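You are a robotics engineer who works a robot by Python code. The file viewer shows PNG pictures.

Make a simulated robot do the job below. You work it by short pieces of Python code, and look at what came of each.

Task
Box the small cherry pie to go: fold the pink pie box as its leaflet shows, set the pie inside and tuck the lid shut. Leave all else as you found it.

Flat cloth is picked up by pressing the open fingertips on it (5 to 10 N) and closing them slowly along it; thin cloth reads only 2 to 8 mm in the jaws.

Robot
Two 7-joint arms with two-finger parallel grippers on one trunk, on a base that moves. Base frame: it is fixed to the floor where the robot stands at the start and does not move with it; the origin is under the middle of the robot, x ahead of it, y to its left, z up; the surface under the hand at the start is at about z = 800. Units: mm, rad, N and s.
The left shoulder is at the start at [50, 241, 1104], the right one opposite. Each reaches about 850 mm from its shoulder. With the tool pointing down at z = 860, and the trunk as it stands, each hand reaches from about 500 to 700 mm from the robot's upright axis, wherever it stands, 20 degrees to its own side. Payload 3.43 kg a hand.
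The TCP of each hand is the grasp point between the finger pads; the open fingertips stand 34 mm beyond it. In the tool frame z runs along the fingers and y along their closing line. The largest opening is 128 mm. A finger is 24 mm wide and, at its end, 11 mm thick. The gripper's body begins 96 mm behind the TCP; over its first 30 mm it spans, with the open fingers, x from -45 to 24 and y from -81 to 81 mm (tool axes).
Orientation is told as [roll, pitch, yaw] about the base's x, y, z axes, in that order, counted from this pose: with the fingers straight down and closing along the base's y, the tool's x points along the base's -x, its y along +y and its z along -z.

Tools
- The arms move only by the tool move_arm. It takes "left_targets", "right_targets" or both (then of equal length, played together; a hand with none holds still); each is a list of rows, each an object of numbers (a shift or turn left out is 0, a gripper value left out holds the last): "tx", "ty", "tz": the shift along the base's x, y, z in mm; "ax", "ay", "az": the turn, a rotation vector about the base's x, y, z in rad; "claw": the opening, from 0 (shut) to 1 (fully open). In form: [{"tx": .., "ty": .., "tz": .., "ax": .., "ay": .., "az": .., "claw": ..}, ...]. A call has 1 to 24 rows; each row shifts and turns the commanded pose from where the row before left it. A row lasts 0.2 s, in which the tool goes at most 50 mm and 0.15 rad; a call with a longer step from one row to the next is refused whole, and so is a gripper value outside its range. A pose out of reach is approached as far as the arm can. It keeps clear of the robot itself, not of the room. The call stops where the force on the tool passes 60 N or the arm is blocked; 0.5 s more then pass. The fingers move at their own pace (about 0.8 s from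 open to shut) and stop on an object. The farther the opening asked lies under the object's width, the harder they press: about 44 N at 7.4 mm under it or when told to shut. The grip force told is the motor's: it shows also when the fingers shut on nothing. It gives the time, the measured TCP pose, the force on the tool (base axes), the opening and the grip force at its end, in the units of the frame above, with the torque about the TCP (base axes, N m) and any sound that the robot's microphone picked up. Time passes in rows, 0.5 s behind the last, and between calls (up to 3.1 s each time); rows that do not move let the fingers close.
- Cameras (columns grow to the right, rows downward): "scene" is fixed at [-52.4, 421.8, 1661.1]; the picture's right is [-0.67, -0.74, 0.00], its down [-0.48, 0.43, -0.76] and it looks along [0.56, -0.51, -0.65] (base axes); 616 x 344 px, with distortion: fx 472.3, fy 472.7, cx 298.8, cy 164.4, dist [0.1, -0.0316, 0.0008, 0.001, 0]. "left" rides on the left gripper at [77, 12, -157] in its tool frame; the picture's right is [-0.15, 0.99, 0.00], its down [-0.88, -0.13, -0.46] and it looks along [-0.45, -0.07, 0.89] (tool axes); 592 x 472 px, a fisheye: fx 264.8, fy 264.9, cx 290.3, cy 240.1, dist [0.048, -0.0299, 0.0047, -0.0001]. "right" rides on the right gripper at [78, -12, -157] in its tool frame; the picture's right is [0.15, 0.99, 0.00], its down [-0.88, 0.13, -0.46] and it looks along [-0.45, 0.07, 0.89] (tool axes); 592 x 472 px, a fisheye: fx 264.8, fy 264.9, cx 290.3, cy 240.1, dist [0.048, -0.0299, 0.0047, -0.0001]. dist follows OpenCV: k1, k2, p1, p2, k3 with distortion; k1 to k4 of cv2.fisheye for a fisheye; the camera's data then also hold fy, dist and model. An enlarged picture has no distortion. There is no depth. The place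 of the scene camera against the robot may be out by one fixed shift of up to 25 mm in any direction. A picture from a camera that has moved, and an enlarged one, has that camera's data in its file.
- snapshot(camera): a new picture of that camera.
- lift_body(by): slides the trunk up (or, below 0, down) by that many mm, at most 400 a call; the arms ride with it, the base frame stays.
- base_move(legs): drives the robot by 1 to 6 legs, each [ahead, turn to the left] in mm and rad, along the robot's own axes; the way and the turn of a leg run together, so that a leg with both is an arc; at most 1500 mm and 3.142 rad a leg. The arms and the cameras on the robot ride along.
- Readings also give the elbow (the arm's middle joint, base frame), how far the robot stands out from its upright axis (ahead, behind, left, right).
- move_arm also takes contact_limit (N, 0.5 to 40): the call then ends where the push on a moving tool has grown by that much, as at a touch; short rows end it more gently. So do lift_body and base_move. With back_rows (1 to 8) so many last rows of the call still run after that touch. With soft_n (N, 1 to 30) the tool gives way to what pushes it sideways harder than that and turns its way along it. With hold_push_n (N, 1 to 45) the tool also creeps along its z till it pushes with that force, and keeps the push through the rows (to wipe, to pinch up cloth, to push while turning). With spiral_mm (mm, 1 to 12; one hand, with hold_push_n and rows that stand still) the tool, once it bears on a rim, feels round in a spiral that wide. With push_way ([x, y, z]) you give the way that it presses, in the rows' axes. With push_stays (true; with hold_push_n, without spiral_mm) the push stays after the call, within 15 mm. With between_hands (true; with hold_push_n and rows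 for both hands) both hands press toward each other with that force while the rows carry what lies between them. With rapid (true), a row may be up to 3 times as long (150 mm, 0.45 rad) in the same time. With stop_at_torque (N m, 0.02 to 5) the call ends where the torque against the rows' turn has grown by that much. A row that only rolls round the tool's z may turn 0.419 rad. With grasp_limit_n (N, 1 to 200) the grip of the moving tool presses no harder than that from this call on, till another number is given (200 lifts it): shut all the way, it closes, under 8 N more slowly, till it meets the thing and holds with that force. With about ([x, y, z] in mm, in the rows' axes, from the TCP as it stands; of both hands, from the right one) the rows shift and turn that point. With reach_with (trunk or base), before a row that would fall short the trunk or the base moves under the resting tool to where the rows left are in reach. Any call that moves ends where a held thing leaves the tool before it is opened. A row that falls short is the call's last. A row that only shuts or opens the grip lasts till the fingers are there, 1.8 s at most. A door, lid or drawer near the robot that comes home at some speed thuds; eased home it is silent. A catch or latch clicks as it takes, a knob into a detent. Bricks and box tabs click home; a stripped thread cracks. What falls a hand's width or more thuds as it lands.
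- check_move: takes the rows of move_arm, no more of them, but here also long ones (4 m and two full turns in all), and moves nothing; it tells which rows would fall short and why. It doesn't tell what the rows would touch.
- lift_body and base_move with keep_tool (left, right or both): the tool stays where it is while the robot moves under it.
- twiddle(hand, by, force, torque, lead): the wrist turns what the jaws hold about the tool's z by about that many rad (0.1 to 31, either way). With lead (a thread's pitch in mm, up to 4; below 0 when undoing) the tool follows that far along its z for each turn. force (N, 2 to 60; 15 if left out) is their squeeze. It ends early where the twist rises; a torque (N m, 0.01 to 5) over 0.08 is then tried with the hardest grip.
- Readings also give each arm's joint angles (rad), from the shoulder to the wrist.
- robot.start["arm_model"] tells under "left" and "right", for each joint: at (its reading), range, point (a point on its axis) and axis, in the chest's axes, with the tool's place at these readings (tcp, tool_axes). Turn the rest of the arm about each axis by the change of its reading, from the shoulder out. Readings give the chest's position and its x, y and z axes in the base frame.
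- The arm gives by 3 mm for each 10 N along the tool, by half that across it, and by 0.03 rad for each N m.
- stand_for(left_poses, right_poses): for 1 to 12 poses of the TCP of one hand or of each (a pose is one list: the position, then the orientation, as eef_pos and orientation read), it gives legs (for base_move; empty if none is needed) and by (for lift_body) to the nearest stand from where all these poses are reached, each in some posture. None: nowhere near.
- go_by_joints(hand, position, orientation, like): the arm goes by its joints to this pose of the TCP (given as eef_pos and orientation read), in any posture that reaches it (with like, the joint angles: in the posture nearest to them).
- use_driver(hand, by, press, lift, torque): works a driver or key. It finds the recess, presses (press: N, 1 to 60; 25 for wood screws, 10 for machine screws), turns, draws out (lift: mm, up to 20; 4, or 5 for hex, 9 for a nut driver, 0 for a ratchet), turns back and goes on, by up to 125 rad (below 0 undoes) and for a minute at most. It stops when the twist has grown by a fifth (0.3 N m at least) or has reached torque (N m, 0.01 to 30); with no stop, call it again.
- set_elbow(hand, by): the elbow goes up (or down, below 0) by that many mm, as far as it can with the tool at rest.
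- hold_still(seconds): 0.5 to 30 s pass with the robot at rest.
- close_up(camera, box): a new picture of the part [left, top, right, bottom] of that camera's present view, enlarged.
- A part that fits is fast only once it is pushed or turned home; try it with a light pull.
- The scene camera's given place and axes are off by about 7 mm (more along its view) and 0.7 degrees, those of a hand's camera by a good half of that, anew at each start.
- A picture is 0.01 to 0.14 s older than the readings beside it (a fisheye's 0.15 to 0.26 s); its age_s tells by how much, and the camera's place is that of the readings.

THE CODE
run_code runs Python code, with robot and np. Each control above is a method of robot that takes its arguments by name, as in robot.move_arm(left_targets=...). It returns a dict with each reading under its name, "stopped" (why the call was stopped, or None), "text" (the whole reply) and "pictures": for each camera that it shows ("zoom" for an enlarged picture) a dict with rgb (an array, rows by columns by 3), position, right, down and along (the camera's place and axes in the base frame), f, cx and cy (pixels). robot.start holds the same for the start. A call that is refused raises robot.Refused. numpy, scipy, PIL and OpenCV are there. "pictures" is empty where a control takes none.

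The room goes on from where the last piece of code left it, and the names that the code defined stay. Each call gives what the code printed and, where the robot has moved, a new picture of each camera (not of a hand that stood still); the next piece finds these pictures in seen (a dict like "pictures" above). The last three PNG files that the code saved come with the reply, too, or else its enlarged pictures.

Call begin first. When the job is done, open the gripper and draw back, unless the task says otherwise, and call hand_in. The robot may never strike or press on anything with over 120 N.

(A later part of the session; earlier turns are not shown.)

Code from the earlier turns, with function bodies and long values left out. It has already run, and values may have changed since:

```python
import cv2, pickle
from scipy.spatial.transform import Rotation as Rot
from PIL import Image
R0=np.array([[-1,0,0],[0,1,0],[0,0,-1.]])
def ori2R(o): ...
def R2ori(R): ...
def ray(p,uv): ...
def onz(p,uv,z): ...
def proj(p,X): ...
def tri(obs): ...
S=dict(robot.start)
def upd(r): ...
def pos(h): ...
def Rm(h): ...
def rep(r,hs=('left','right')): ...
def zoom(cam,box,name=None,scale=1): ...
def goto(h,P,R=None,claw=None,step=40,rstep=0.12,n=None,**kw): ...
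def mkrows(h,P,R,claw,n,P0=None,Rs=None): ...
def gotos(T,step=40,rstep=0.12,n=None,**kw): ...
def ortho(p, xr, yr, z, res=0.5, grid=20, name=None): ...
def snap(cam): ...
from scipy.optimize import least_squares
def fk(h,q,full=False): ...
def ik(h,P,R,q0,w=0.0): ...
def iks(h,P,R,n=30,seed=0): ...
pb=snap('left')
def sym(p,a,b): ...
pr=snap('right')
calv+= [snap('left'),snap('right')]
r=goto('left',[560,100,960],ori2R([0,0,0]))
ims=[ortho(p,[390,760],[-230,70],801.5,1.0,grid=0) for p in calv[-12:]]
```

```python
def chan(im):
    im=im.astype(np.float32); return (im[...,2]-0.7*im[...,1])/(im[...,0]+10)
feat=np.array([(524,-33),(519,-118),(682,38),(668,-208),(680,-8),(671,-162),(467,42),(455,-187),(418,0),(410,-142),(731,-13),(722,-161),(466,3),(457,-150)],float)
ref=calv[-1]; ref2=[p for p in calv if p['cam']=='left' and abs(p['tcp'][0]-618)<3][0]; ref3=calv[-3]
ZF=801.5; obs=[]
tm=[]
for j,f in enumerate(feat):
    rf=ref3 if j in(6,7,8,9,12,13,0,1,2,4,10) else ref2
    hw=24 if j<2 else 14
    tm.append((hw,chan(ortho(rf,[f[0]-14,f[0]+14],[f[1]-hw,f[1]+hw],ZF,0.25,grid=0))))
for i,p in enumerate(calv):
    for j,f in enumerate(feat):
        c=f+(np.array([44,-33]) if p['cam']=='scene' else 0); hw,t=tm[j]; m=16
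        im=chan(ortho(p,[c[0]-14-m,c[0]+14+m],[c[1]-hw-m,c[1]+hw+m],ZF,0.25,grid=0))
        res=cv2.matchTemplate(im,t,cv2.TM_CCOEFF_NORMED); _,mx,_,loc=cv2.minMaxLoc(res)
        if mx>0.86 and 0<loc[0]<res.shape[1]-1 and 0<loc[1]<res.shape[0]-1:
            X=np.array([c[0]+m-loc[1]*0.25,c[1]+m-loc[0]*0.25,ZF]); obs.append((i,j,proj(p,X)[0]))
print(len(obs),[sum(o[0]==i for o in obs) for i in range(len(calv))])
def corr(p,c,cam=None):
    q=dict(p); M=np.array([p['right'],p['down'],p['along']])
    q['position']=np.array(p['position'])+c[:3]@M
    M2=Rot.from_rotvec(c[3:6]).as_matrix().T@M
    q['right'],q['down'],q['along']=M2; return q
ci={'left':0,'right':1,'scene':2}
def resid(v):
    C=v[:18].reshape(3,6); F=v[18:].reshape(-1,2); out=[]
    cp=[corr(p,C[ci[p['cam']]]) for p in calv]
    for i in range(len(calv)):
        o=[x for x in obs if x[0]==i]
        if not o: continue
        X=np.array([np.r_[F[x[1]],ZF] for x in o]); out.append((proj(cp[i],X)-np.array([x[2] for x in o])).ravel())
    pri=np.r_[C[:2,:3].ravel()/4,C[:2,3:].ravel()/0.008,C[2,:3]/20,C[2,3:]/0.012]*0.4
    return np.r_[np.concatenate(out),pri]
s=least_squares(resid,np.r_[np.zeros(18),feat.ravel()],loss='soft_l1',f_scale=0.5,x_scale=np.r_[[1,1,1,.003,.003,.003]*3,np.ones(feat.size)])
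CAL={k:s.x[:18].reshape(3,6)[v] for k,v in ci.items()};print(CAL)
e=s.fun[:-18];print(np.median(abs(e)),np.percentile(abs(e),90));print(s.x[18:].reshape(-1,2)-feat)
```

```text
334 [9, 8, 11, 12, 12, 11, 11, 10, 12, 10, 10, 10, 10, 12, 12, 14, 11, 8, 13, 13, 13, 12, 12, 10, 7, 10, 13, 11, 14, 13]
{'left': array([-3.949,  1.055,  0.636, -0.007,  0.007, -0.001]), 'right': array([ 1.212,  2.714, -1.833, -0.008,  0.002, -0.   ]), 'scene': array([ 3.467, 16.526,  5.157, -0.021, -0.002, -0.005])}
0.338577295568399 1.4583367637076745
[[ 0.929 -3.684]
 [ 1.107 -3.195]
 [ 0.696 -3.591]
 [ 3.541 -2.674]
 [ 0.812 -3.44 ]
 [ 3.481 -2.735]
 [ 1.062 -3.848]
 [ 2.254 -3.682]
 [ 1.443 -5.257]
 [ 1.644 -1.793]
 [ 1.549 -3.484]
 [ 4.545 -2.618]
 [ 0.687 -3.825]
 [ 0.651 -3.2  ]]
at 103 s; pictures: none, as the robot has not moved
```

```python
_snap0=snap
def snap(cam): return corr(_snap0(cam),CAL[cam])
def zoom(cam,box,name=None,scale=2):
    r=robot.close_up(camera=cam,box=[int(b) for b in box]); p=corr(r['pictures']['zoom'],CAL[cam]); p['cam']=cam
    if name:
        im=Image.fromarray(p['rgb']); im=im.resize((int(im.width*scale),int(im.height*scale)),Image.LANCZOS); im.save(name)
    return p
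cv_=[corr(p,CAL[p['cam']]) for p in calv]
for i,p in enumerate(cv_):
    o=[x for x in obs if x[0]==i and x[1]<2]
    print(i,p['cam'],[np.round(onz(p,x[2],ZF)[0][:2],1) for x in o])
ims=np.array([ortho(p,[395,765],[-230,60],ZF,0.3,grid=0) for p in cv_ if p['cam']!='scene'])
med=np.median(ims,axis=0).astype(np.uint8)
Image.fromarray(med).save('a.png')
ortho(cv_[15],[380,1020],[-330,160],ZF,0.6,name='b.png')
```

```text
0 left [array([525.2, -35.7]), array([ 520.5, -120.1])]
1 right [array([525., -36.]), array([ 520. , -120.8])]
2 scene [array([525.3, -36.2]), array([ 520.3, -121.3])]
3 left [array([524.9, -36.6]), array([ 520.2, -121.5])]
4 left [array([524.6, -36.6]), array([ 520. , -121.5])]
5 left [array([524.9, -38. ])]
6 left [array([524.8, -36.9]), array([ 520.2, -121.3])]
7 left [array([525.2, -36.9]), array([ 520.2, -121.7])]
8 left [array([524.9, -37.5]), array([ 520.1, -122.2])]
9 right [array([524.8, -36.6]), array([ 520.1, -120.8])]
10 right [array([524.8, -37.3]), array([ 519.8, -121.7])]
11 right [array([524.7, -36. ]), array([ 519.7, -120.8])]
12 right [array([524.6, -36.6]), array([ 519.8, -120.8])]
13 right [array([523.6, -37.2]), array([ 518.7, -121. ])]
14 right [array([524.7, -37.2]), array([ 520.1, -121.5])]
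15 scene [array([525.5, -36. ]), array([ 520.5, -121.3])]
16 left [array([518.1, -40.6]), array([ 510.1, -124.7])]
17 right [array([523.5, -36.8]), array([ 518.9, -121.3])]
18 left [array([525.2, -35.8]), array([ 520.5, -120.5])]
19 right [array([525.1, -36.3]), array([ 520.4, -120.6])]
20 right [array([525.1, -37.4]), array([ 520.1, -122.1])]
21 right [array([526. , -37.1]), array([ 520.9, -122.1])]
22 right [array([ 522.2, -119.7])]
23 right [array([525.8, -35.9]), array([ 520.6, -120.6])]
24 right [array([525.4, -35.2]), array([ 520.2, -120.2])]
25 right [array([525. , -36.2]), array([ 519.8, -120.6])]
26 right [array([525.8, -37.2]), array([ 520.7, -121.9])]
27 left [array([524. , -37.1]), array([ 519.4, -122.1])]
28 left [array([525.7, -37.2]), array([ 520.8, -121.6])]
29 left [array([523.8, -36.4]), array([ 519.2, -121.1])]
at 103 s; pictures: a.png, b.png
```

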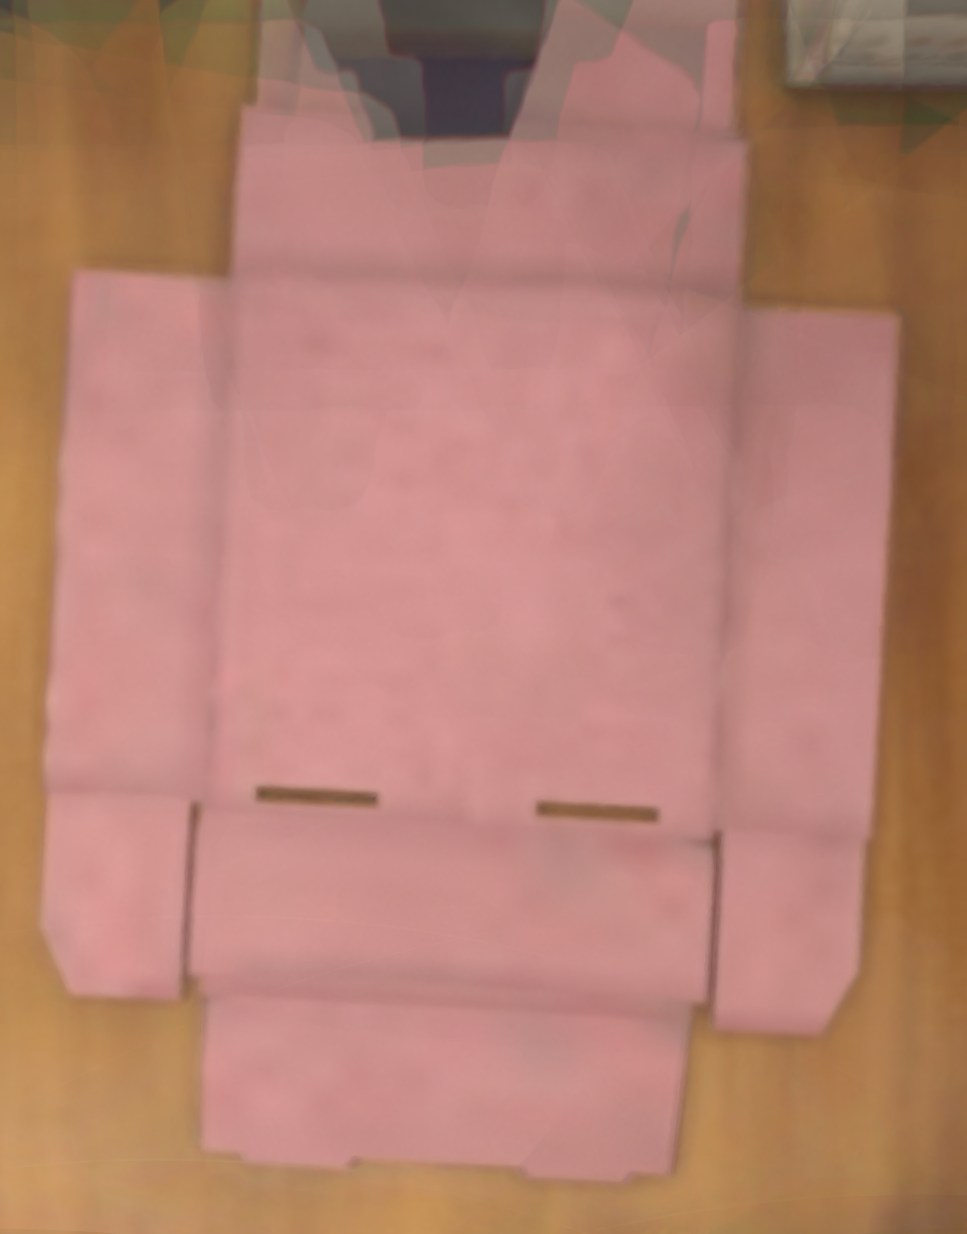

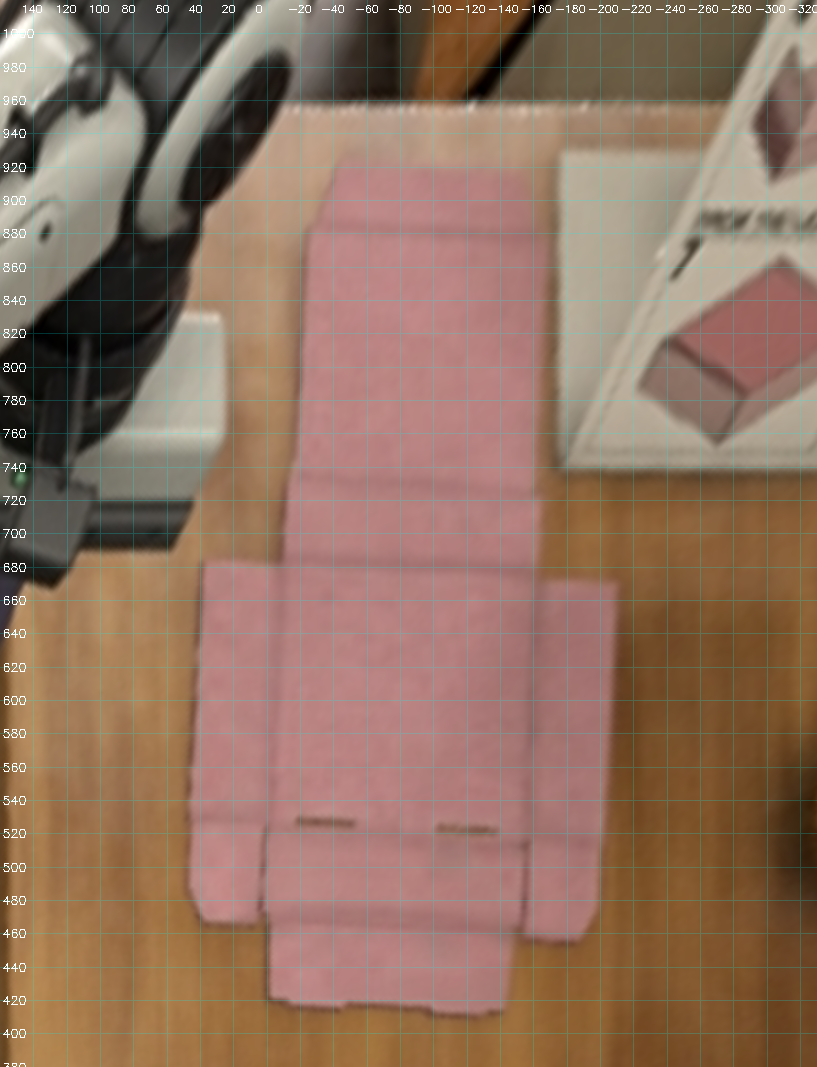

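```python
BOX={'c':np.array([598.8,-81.8,800.]),'yaw':-0.0569}
def Rz(a): return Rot.from_euler('z',a).as_matrix()
def Rx(a): return Rot.from_euler('x',a).as_matrix()
def Ry(a): return Rot.from_euler('y',a).as_matrix()
def B(u,v=None,w=None):
    p=np.array(u,float) if v is None else np.array([u,v,w],float)
    return BOX['c']+p@Rz(BOX['yaw']).T
def iB(P): return (np.array(P,float)-BOX['c'])@Rz(BOX['yaw'])
def BR(roll=0,pitch=0,yaw=0): return Rz(BOX['yaw'])@ori2R([roll,pitch,yaw])
def still(s=0.5): return upd(robot.hold_still(seconds=s))
def zoomat(cam,P,half,name=None,scale=2):
    p=snap(cam); uv=proj(p,P)[0]
    H,W=p['rgb'].shape[:2]
    return zoom(cam,[max(0,uv[0]-half),max(0,uv[1]-half),min(W,uv[0]+half),min(H,uv[1]+half)],name,scale)
r=gotos({'left':([540,0,1000],ori2R([0,0,0]),0.3),'right':([560,-210,900],ori2R([0.6,0,0]),None)});still()
rep(r)
z=zoomat('right',pos('left')+[0,0,-15],45,'a.png')
z=zoom('left',[220,170,370,320],'b.png')
```

```text
t 104.7 stopped: None
  left [541.1   2.4 998.5] [0.003 0.001 0.001] F [0.6, 0.3, -1.0] T [-0.03, -0.01, -0.01] w 38.0 g 0.0
  right [ 558.9 -210.8  900.6] [ 0.604  0.002 -0.004] F [-1.2, -0.6, 0.4] T [0.02, 0.0, 0.01] w 0.0 g 31.3
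   > left joints allow a turn about the tool's z of: [4.363, -2.269]
   > right joints allow a turn about the tool's z of: [2.793, -3.84]
at 105 s; pictures: scene, right, left, a.png, b.png
```

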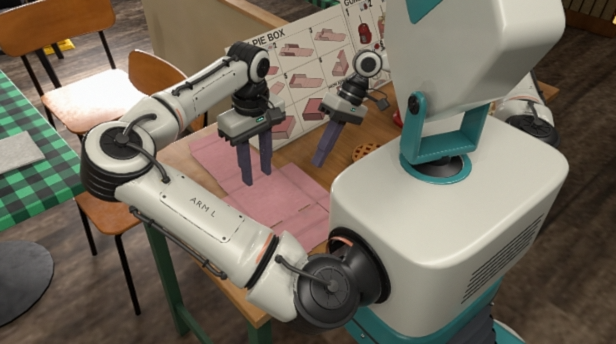

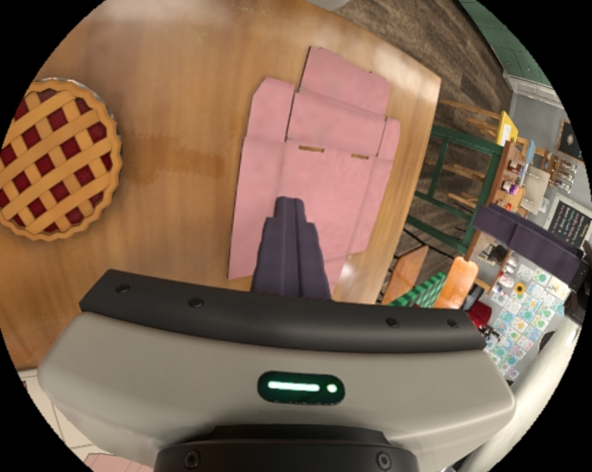

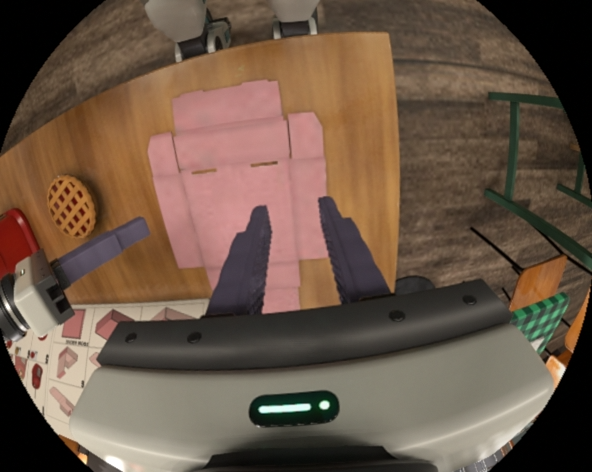

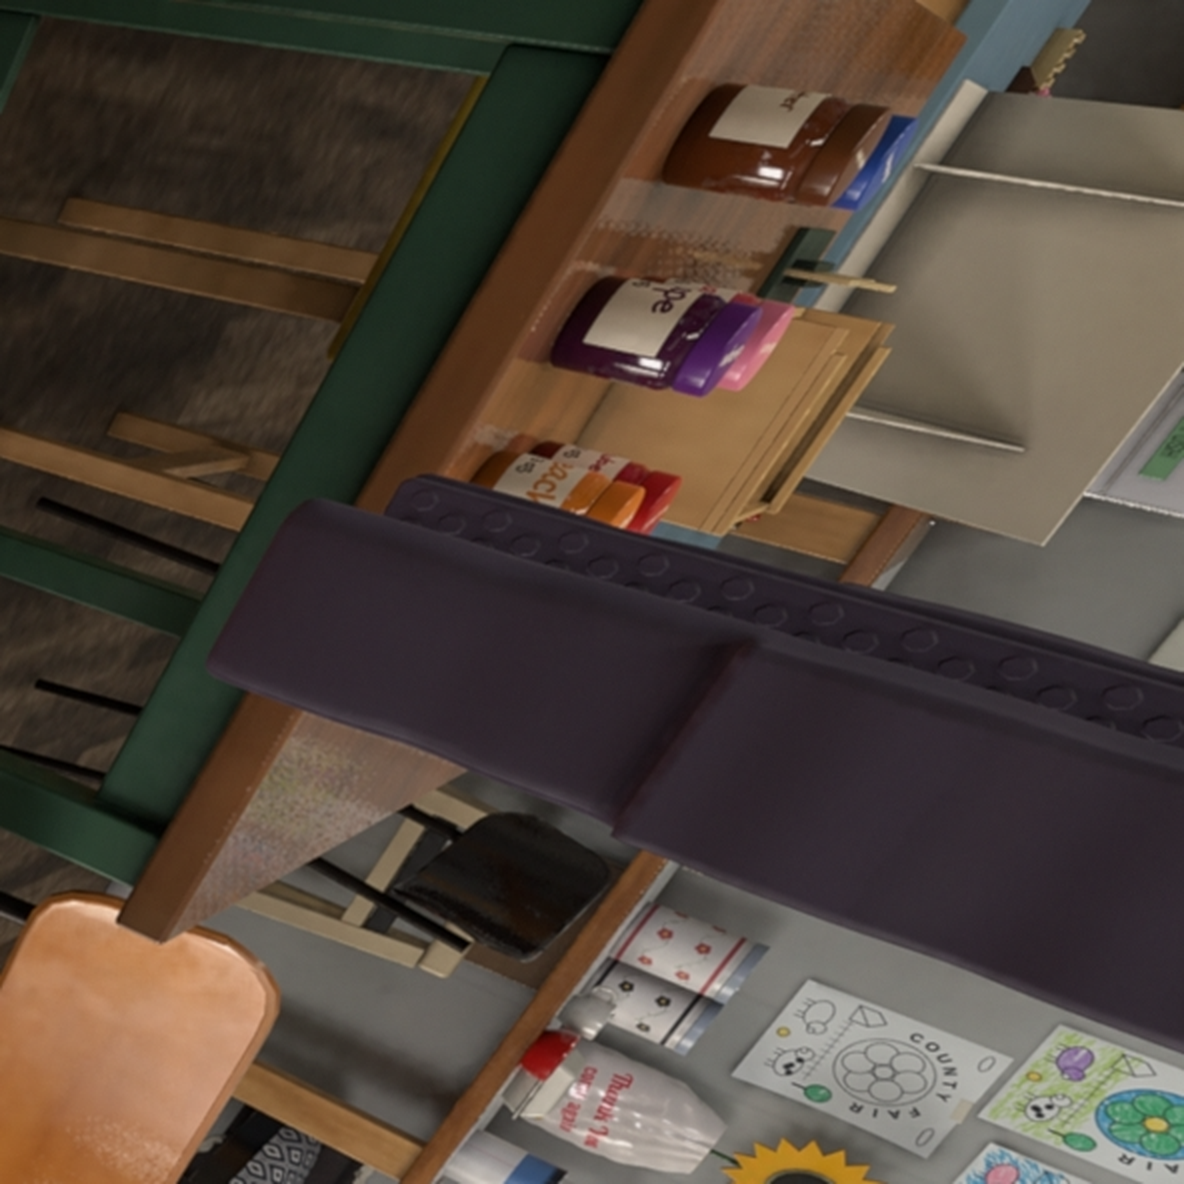

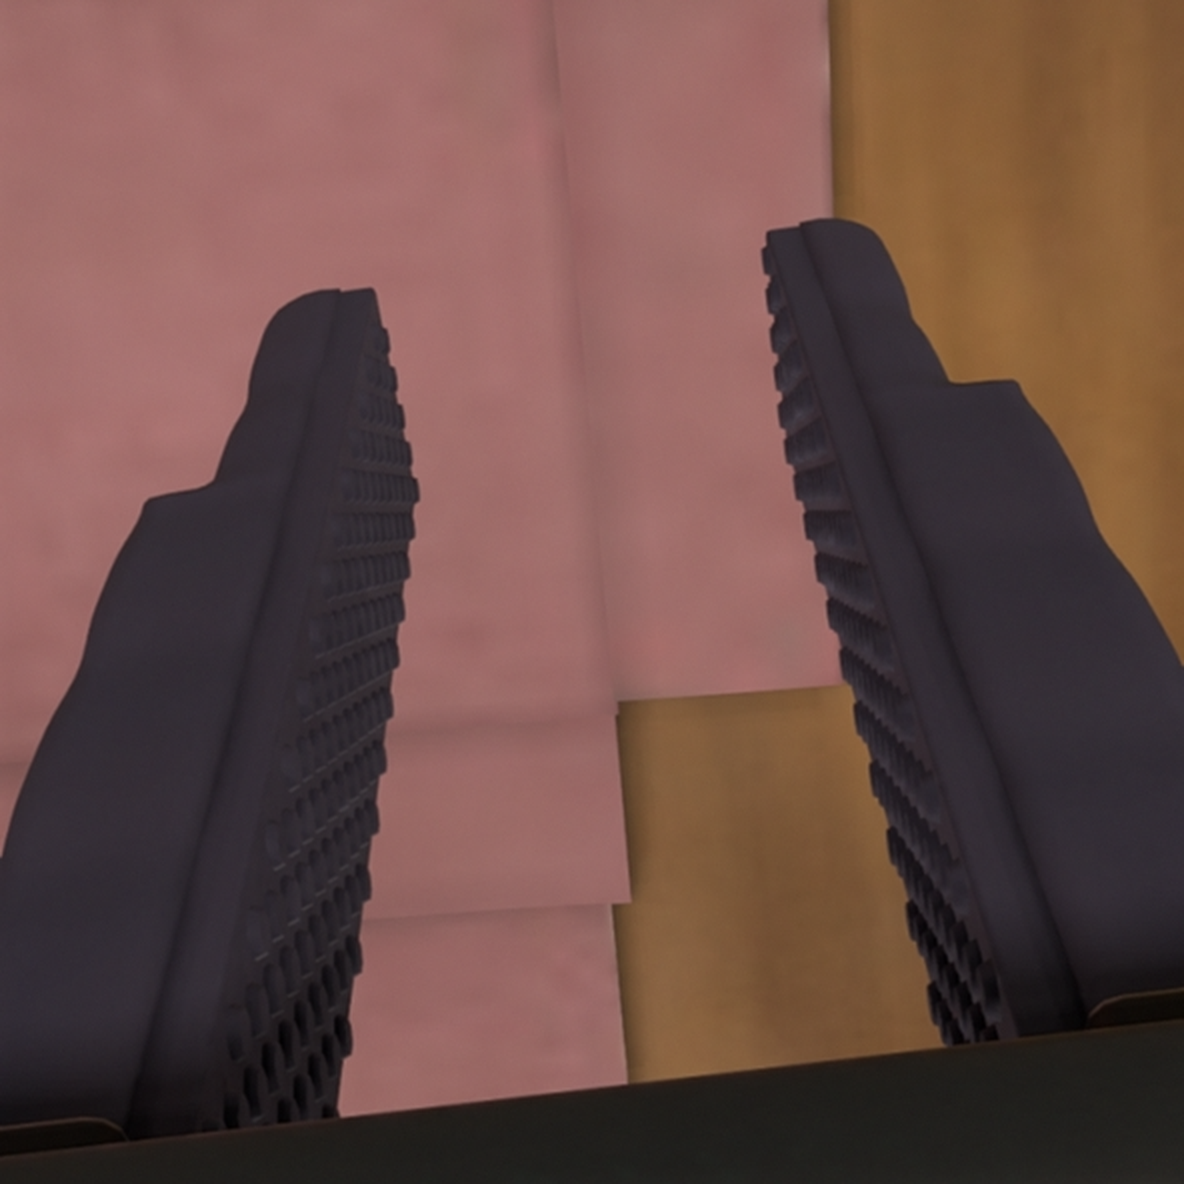

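```python
def onplane(p,uv,P0,n):
    d=ray(p,uv);o=np.array(p['position']);return o+d*(((np.array(P0)-o)@n)/(d@n))[:,None]
Rl=Rm('left');Pl=pos('left')
for xx in (10,12,14):
    X=onplane(z,np.array([(767,232),(820,218),(880,245),(915,320),(950,382),(1017,382),(1100,540),(1184,670),(1015,1035),(374,289),(270,320),(215,485),(146,500)])/2,Pl+Rl[:,0]*xx,Rl[:,0])
    print(((X-Pl)@Rl)[:,1:].round(1).tolist())
```

```text
[[21.4, 38.1], [27.1, 40.1], [31.7, 29.7], [31.7, 9.2], [32.1, -5.3], [37.3, -7.0], [37.0, -35.1], [37.7, -52.7], [21.0, -82.8], [-19.3, 37.1], [-29.5, 32.1], [-29.5, -6.5], [-35.2, -7.7]]
[[21.0, 32.3], [26.5, 34.3], [31.0, 24.1], [30.9, 4.2], [31.4, -9.8], [36.4, -11.5], [36.1, -38.7], [36.8, -55.8], [20.6, -85.0], [-18.5, 31.3], [-28.4, 26.4], [-28.4, -10.9], [-33.9, -12.1]]
[[20.6, 26.5], [25.9, 28.4], [30.2, 18.6], [30.2, -0.7], [30.7, -14.3], [35.5, -15.9], [35.2, -42.3], [35.9, -58.9], [20.2, -87.2], [-17.7, 25.6], [-27.3, 20.8], [-27.3, -15.4], [-32.7, -16.5]]
at 105 s; pictures: none, as the robot has not moved
```

```python
def HR(roll=0,pitch=0,yaw=0):  # yaw first, then pitch (about v), then roll (about u), in the box frame
    return Rz(BOX['yaw'])@Rx(roll)@Ry(pitch)@Rz(yaw)@R0
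def tcp_for(pt,R,off): return np.array(pt,float)-R@np.array(off,float)
def tip(h,off): return pos(h)+Rm(h)@np.array(off,float)
def fine(h,P,R=None,claw=None,n=2,tol=0.6):
    for i in range(n):
        r=goto(h,P,R,claw); r2=still()
        if np.linalg.norm(pos(h)-P)<tol: break
    return r
def mv(h,d,n=1,rv=(0,0,0),claw=None,**kw):
    row={'tx':d[0]/n,'ty':d[1]/n,'tz':d[2]/n,'ax':rv[0]/n,'ay':rv[1]/n,'az':rv[2]/n};row={k:float(v) for k,v in row.items()}
    if claw is not None: row['claw']=float(claw)
    return upd(robot.move_arm(**{h+'_targets':[dict(row) for i in range(n)]},**kw))
def bv(u,v,w): return Rz(BOX['yaw'])@np.array([u,v,w],float)
def press(h,f=15,n=6):
    return upd(robot.move_arm(**{h+'_targets':[{'tz':0}]*n},hold_push_n=f,push_way=[0,0,-1],push_stays=True))
r=goto('left',B(0,125,130),HR(-0.06,0,0),0.25);rep(r,['left'])
Rh=HR(0.5,0,np.pi/2)
r=goto('right',tcp_for(B(0,-20,70),Rh,[10,0,34]),Rh,0.5);rep(r,['right'])
r=goto('right',tcp_for(B(0,-20,12),Rh,[10,0,34]),Rh,0.5);rep(r,['right'])
r=mv('right',[0,0,-16],16,contact_limit=3);rep(r,['right']);print(iB(tip('right',[10,0,34])))
r=press('right');rep(r,['right']);print(iB(tip('right',[10,0,34])))
```

```text
t 106.3 stopped: None
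  left [606.5  43.4 929.4] [-0.064  0.006 -0.064] F [-0.4, 0.6, -0.5] T [0.0, -0.04, 0.01] w 32.0 g 0.1
   > left joints allow a turn about the tool's z of: [4.014, -2.269]
t 109.3 stopped: None
  right [ 598.6 -109.4  903. ] [-0.002 -0.495  1.523] F [0.2, -0.4, 0.9] T [0.02, 0.0, 0.01] w 64.4 g 0.1
   > right joints allow a turn about the tool's z of: [4.014, -2.443]
t 110.2 stopped: None
  right [ 597.  -110.3  847.1] [-0.002 -0.503  1.506] F [0.3, 0.1, 0.4] T [0.02, 0.03, 0.03] w 64.4 g 0.1
   > right joints allow a turn about the tool's z of: [4.189, -2.443]
t 113.0 stopped: stopped in row 11 (right hand): the force on the tool changed by as much as was asked; the commanded pose now lies on the row's line, as far along as the tool got
  right [ 597.  -110.8  838.9] [-0.002 -0.501  1.506] F [-0.2, 0.5, 0.0] T [0.0, 0.0, -0.01] w 64.4 g 0.1
   > right joints allow a turn about the tool's z of: [4.189, -2.443]
   > stopped in row 11 (right hand): the force on the tool changed by as much as was asked; the commanded pose now lies on the row's line, as far along as the tool got
[ -0.02  -21.497   4.276]
t 114.3 stopped: None
  right [ 597.  -110.9  838.4] [-0.002 -0.51   1.506] F [-1.8, -3.1, 14.5] T [-0.02, 0.18, 0.04] w 64.4 g 0.1
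   > right joints allow a turn about the tool's z of: [4.189, -2.443]
[ -0.012 -21.286   3.845]
at 114 s; pictures: scene, right, left
```

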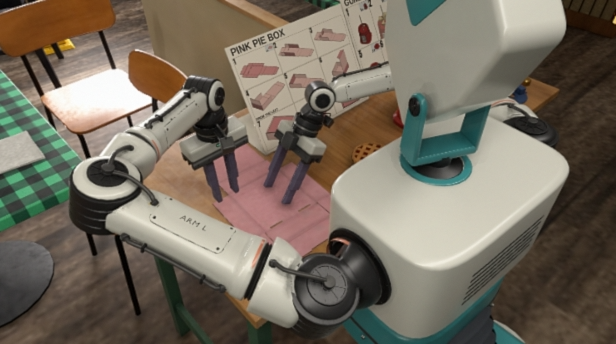

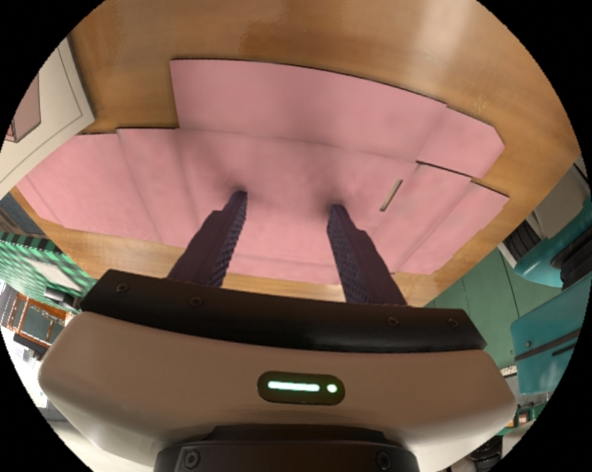

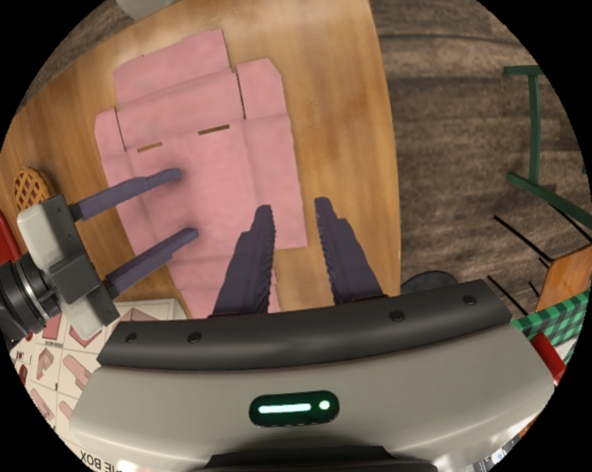

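```python
Rl=HR(-0.08,0,0); W=48.
offL=[0,W/2,34]
r=goto('left',tcp_for(B(0,133,25),Rl,offL),Rl,W/128);
r=fine('left',tcp_for(B(0,133,7),Rl,offL),Rl);rep(r);print(iB(tip('left',offL)))
r=mv('left',[0,0,-10],20,contact_limit=2.5);rep(r);print(iB(tip('left',offL)))
r=mv('left',[0,0,0.3],1);print(iB(tip('left',offL)))
r=mv('left',bv(0,-12,0),24,contact_limit=3);rep(r);print(iB(tip('left',offL)))
r=still();rep(r)
z=zoomat('left',tip('left',offL),50,'a.png')
```

```text
t 117.5 stopped: None
  left [606.6  30.2 843.5] [-0.08   0.006 -0.053] F [-1.0, -0.6, 0.1] T [0.02, 0.01, 0.01] w 48.2 g 0.1
  right [ 597.  -110.9  838.4] [-0.002 -0.51   1.506] F [-1.6, -2.8, 14.4] T [-0.05, 0.19, 0.0] w 64.4 g 0.1
   > left joints allow a turn about the tool's z of: [4.014, -2.269]
[  1.27  133.397   7.549]
t 122.2 stopped: stopped in row 19 (left hand): the force on the tool changed by as much as was asked; the commanded pose now lies on the row's line, as far along as the tool got
  left [606.6  31.5 835.9] [-0.08   0.002 -0.055] F [-0.1, 0.2, 1.4] T [0.08, -0.02, 0.02] w 48.2 g 0.6
  right [ 597.  -110.8  838.4] [-0.002 -0.51   1.506] F [-2.1, -3.1, 13.7] T [-0.03, 0.21, 0.01] w 64.4 g 0.1
   > left joints allow a turn about the tool's z of: [4.014, -1.92]
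   > stopped in row 19 (left hand): the force on the tool changed by as much as was asked; the commanded pose now lies on the row's line, as far along as the tool got
[  1.232 134.766   0.091]
[  1.127 134.86    1.691]
t 127.4 stopped: stopped in row 21 (left hand): the force on the tool changed by as much as was asked; the commanded pose now lies on the row's line, as far along as the tool got
  left [606.3  23.4 837.4] [-0.079  0.004 -0.055] F [-0.4, 2.1, 0.9] T [0.11, -0.02, 0.0] w 48.4 g 0.4
  right [ 597.1 -110.8  838.4] [-0.002 -0.51   1.506] F [-1.9, -3.0, 13.5] T [0.01, 0.2, 0.04] w 64.4 g 0.1
   > left joints allow a turn about the tool's z of: [4.014, -1.92]
   > stopped in row 21 (left hand): the force on the tool changed by as much as was asked; the commanded pose now lies on the row's line, as far along as the tool got
[  1.322 126.698   1.612]
t 127.9 stopped: None
  left [606.4  23.4 837.4] [-0.079  0.004 -0.055] F [-0.4, 2.2, 0.3] T [0.09, -0.01, 0.02] w 48.4 g 1.4
  right [ 597.1 -110.8  838.4] [-0.002 -0.51   1.506] F [-2.2, -3.1, 13.7] T [-0.01, 0.25, 0.01] w 64.4 g 0.1
at 128 s; pictures: scene, left, a.png
```

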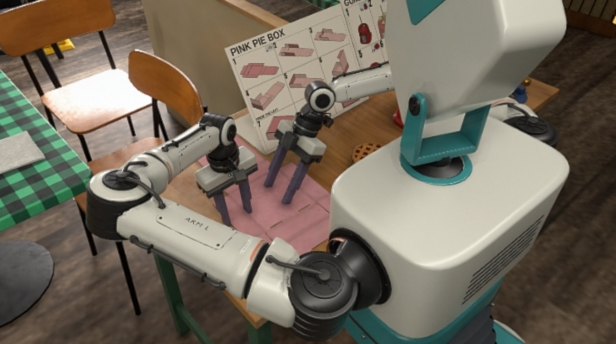

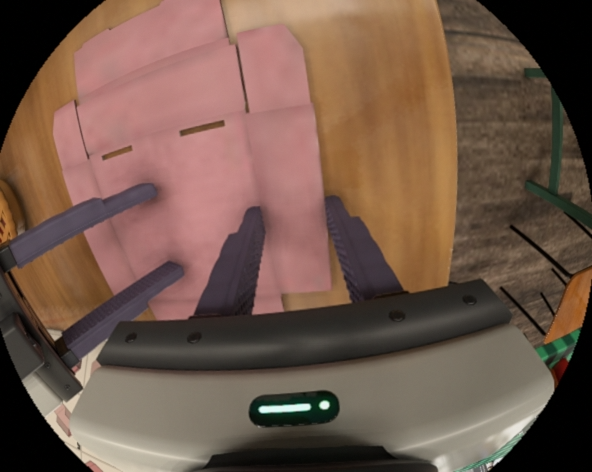

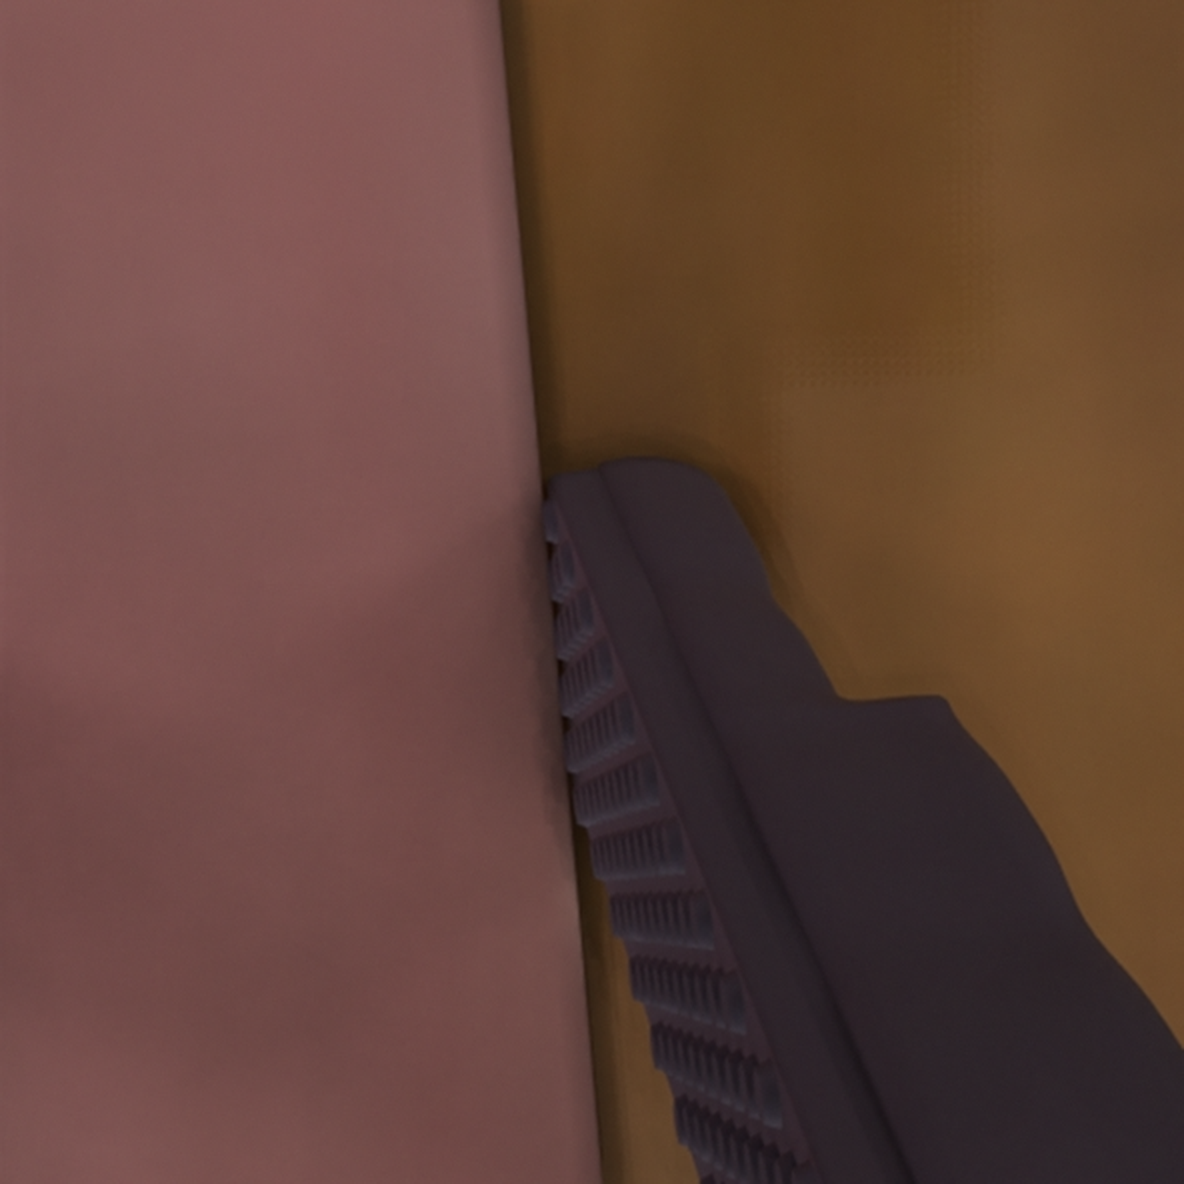

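```python
def rows_from(pts,rvs=None,claws=None):
    pts=np.array(pts,float);out=[]
    for i in range(1,len(pts)):
        d=pts[i]-pts[i-1];row={'tx':float(d[0]),'ty':float(d[1]),'tz':float(d[2])}
        if rvs is not None: row.update({'ax':float(rvs[i-1][0]),'ay':float(rvs[i-1][1]),'az':float(rvs[i-1][2])})
        if claws is not None: row['claw']=float(claws[i-1])
        out.append(row)
    return out
def play(h,rows,**kw): return upd(robot.move_arm(**{h+'_targets':rows},**kw))
def arc(h,out,a0,a1,rad,n,**kw):
    out=np.array(out,float)
    pts=[rad*(np.cos(a)*out+np.sin(a)*np.array([0,0,1.])) for a in np.radians(np.linspace(a0,a1,n+1))]
    return play(h,rows_from(pts),**kw)
r=mv('left',bv(0,-0.6,0),1);r=still();rep(r)
for a in (0,8,16):
    r=arc('left',bv(0,1,0),a,a+8,48,3);r=still();rep(r);print(iB(tip('left',offL)))
z=zoomat('left',tip('left',offL),70,'a.png')
z=zoomat('right',B(0,110,10),70,'b.png')
```

```text
t 128.7 stopped: None
  left [606.4  23.3 837.4] [-0.079  0.004 -0.055] F [-0.1, 2.6, 0.7] T [0.11, 0.02, 0.01] w 48.4 g 1.3
  right [ 597.1 -110.8  838.4] [-0.002 -0.51   1.506] F [-1.5, -3.6, 14.0] T [-0.01, 0.17, 0.03] w 64.4 g 0.0
t 130.3 stopped: None
  left [608.2  21.4 842.6] [-0.082  0.003 -0.054] F [0.0, 0.4, -0.4] T [0.02, -0.03, -0.02] w 48.0 g 0.0
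  right [ 597.1 -110.8  838.4] [-0.002 -0.51   1.506] F [-2.8, -4.1, 14.1] T [-0.02, 0.19, 0.01] w 64.4 g 0.1
[  3.347 124.702   6.749]
t 131.6 stopped: None
  left [608.9  18.8 849.4] [-0.082  0.003 -0.054] F [0.1, 0.5, -0.1] T [0.01, 0.0, 0.02] w 48.0 g 0.0
  right [ 597.1 -110.7  838.4] [-0.002 -0.51   1.506] F [-1.7, -2.0, 13.7] T [0.03, 0.2, 0.02] w 64.4 g 0.1
[  4.194 122.146  13.549]
t 132.9 stopped: None
  left [606.6  17.2 857.3] [-0.082  0.003 -0.054] F [0.2, -0.5, 0.8] T [0.05, -0.02, -0.02] w 48.0 g 0.0
  right [ 597.1 -110.7  838.4] [-0.002 -0.51   1.506] F [-1.1, -2.7, 14.1] T [0.0, 0.12, 0.03] w 64.4 g 0.1
[  1.988 120.417  21.449]
at 133 s; pictures: scene, left, a.png, b.png
```

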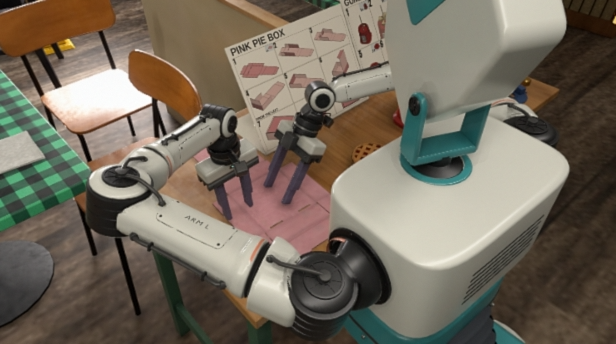

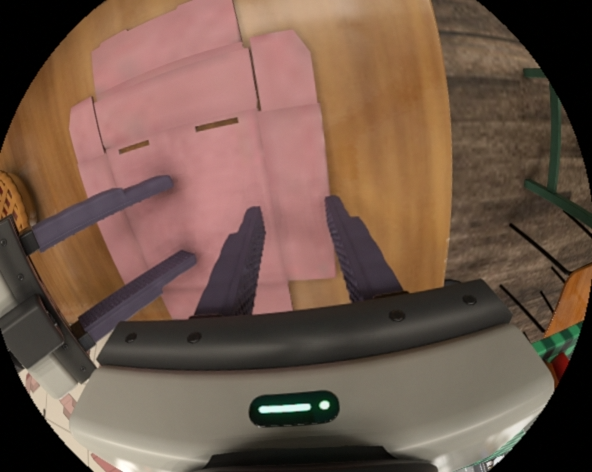

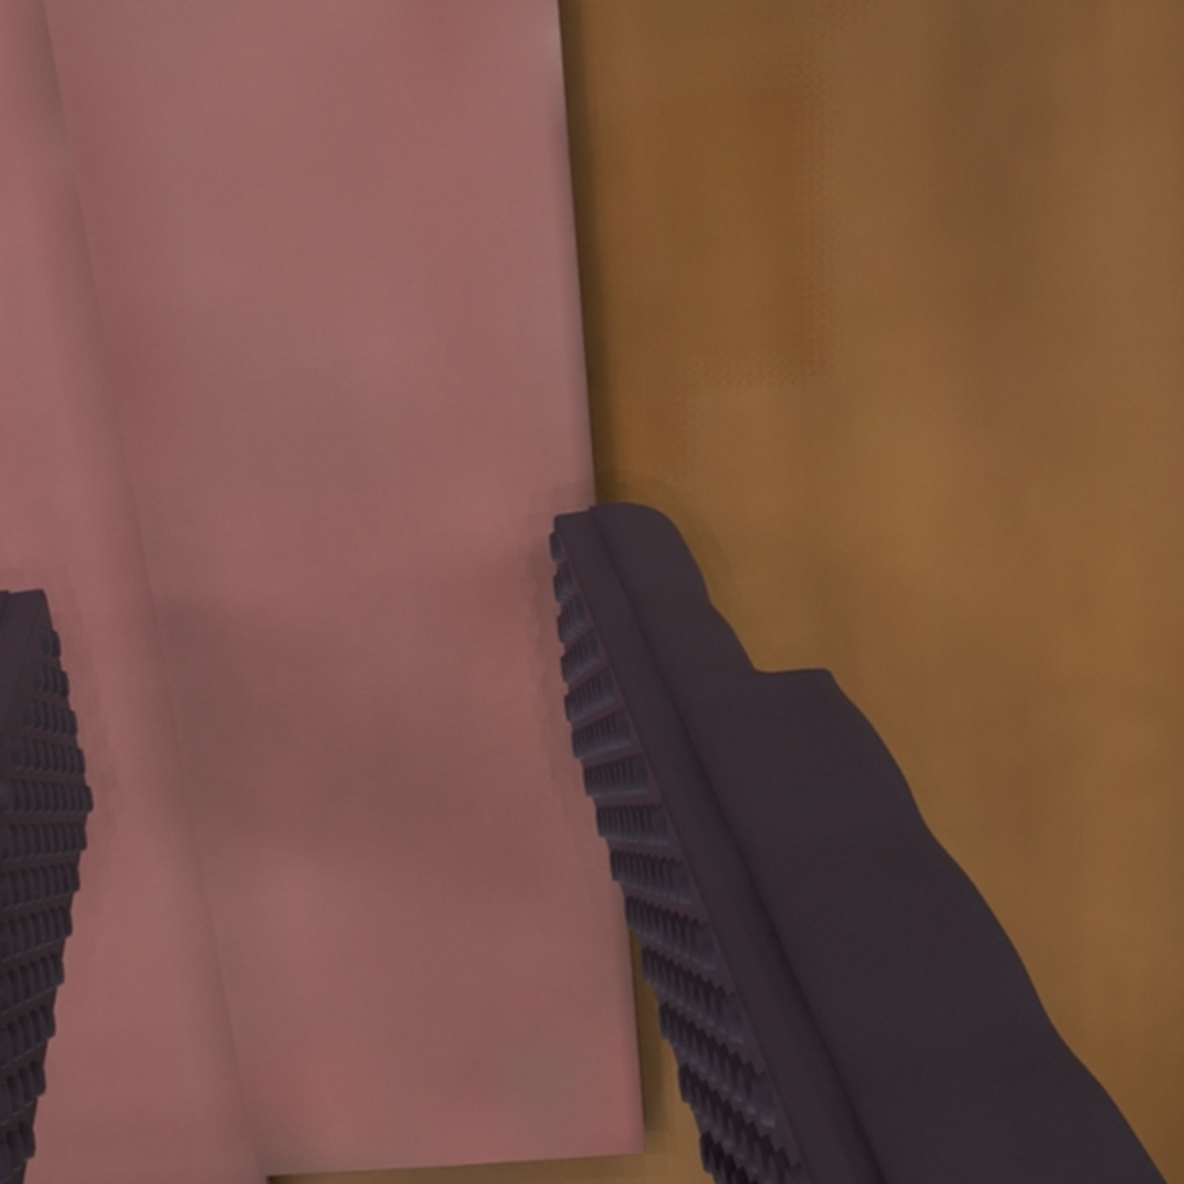

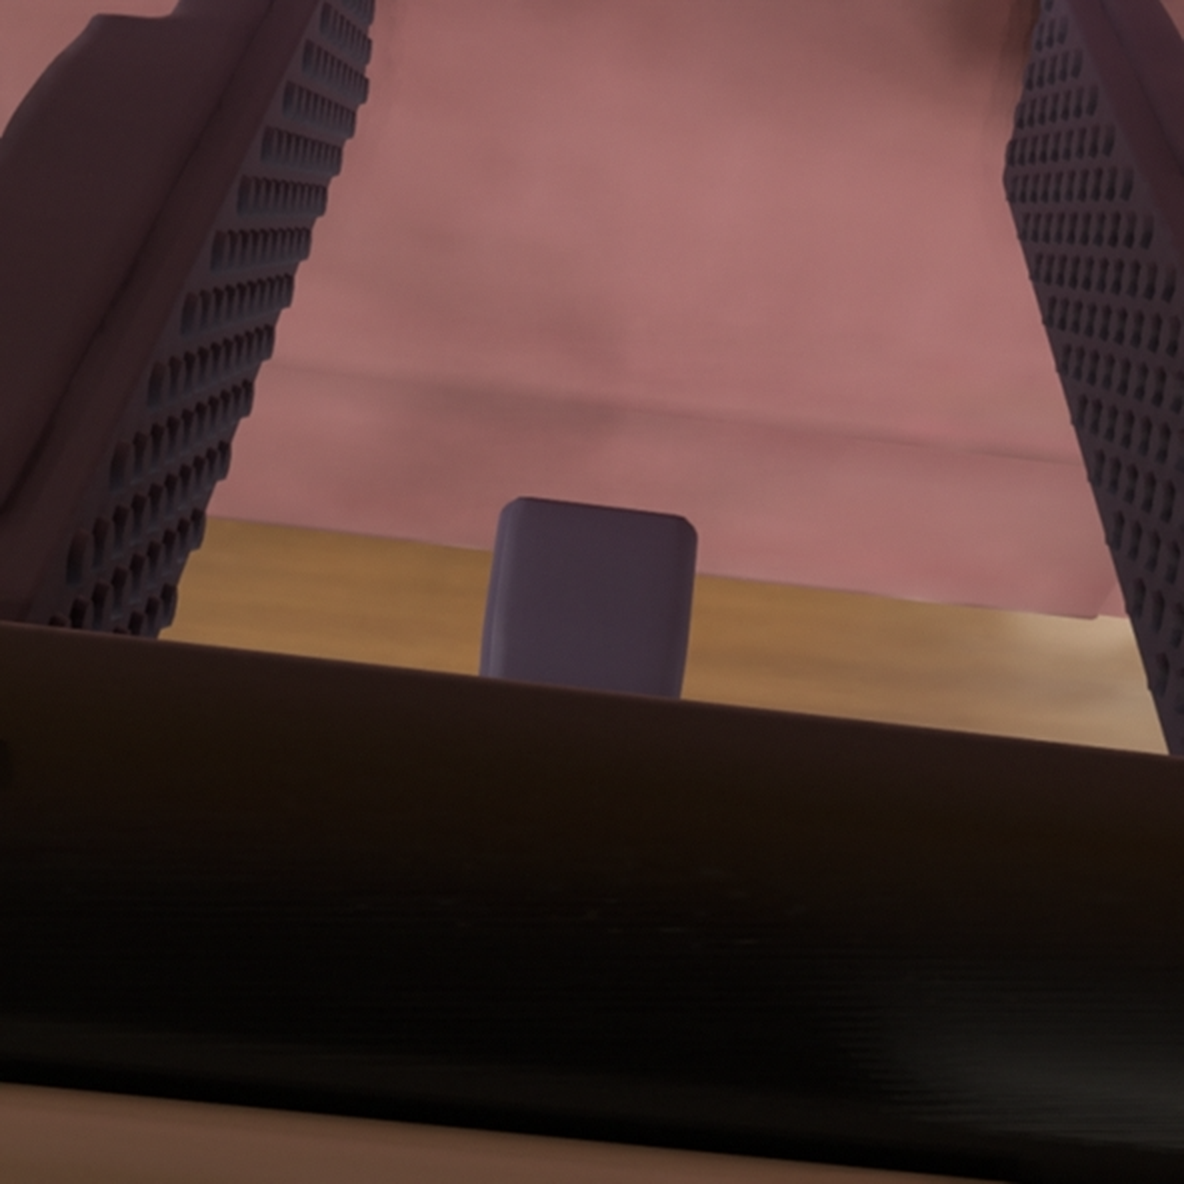

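```python
TH=2.0
G=dict(hv=76.5,side=47.7,uf=-81.,ub=79.5,ue=-78.6,front=50.2,spine=5.8,inner=46.2,back=50.5,lid=149.5,tuck=41.)
ANG=dict(sL=0,sR=0,eL=0,eR=0,f=0,sp=0,inn=0,b=0,lid=0,tk=0)
def model(A=None):
    A={**ANG,**(A or {})};a={k:np.radians(v) for k,v in A.items()};P={}
    Z=np.array([0,0,1.]);U=np.array([1.,0,0]);V=np.array([0,1.,0]);hv=G['hv']
    o=np.array([0,0,TH])
    P['base']=np.array([o+U*u+V*v for u,v in[(G['uf'],hv),(G['ub'],hv),(G['ub'],-hv),(G['uf'],-hv)]])
    for s,n in((1,'L'),(-1,'R')):
        d=np.cos(a['s'+n])*V*s+np.sin(a['s'+n])*Z; nn=-np.sin(a['s'+n])*V*s+np.cos(a['s'+n])*Z
        h=o+V*s*hv
        P['side'+n]=np.array([h+U*u+d*t for u,t in[(G['ue'],0),(78.6,0),(78.6,G['side']),(G['ue'],G['side'])]])
        e=-np.cos(a['e'+n])*U+np.sin(a['e'+n])*nn; h2=h+U*G['ue']
        P['ear'+n]=np.array([h2+e*x+d*t for x,t in[(0,3),(60,3),(60,36.5),(41.5,46.2),(0,46.2)]])
        P['slot'+n]=np.array([o+U*u+V*v*s for u,v in[(-77.2,24),(-72.8,24),(-72.8,60),(-77.2,60)]])
    h=o+U*G['uf'];t=0
    for k,L,w0,w1,nm in(('f',G['front'],77.7,77.7,'front'),('sp',G['spine'],73.2,73.2,'spine'),('inn',G['inner'],73.2,70.6,'inner')):
        t+=a[k];d=-np.cos(t)*U+np.sin(t)*Z
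        P[nm]=np.array([h+V*w0,h+d*L+V*w1,h+d*L-V*w1,h-V*w0]);h=h+d*L
    h=o+U*G['ub'];t=0
    for k,L,w0,w1,nm in(('b',G['back'],76.4,76.4,'back'),('lid',G['lid'],72,72,'lid'),('tk',G['tuck'],68,58,'tuck')):
        t+=a[k];d=np.cos(t)*U+np.sin(t)*Z
        P[nm]=np.array([h+V*w0,h+d*L+V*w1,h+d*L-V*w1,h-V*w0]);h=h+d*L
    return P
def overlay(p,name,A=None,scale=2,only=None,pts=None):
    im=cv2.resize(np.ascontiguousarray(p['rgb']),None,fx=scale,fy=scale,interpolation=cv2.INTER_CUBIC);ov=im.copy()
    for k,poly in model(A).items():
        if only and k not in only: continue
        X=np.concatenate([np.linspace(poly[i],poly[(i+1)%len(poly)],12) for i in range(len(poly))])
        if p.get('model')!='fisheye' and ((B(X)-p['position'])@p['along']).min()<5: continue
        uv=(proj(p,B(X))+0.5)*scale-0.5
        cv2.polylines(ov,[np.clip(uv*16,-1e6,1e6).astype(np.int32)],True,(0,255,80),1,cv2.LINE_AA,4)
    if pts is not None:
        for uv in (proj(p,pts)+0.5)*scale-0.5: cv2.circle(ov,(int(uv[0]),int(uv[1])),3,(255,255,0),-1)
    im=cv2.addWeighted(im,0.35,ov,0.65,0);Image.fromarray(im).save(name)
overlay(zoom('left',[130,70,400,310]),'a.png',pts=[tip('left',offL),tip('left',[12,24,34])]);overlay(zoom('right',[150,130,450,330]),'b.png');overlay(zoom('scene',[190,150,340,260]),'c.png')
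```

```text
at 133 s; pictures: a.png, b.png, c.png
```

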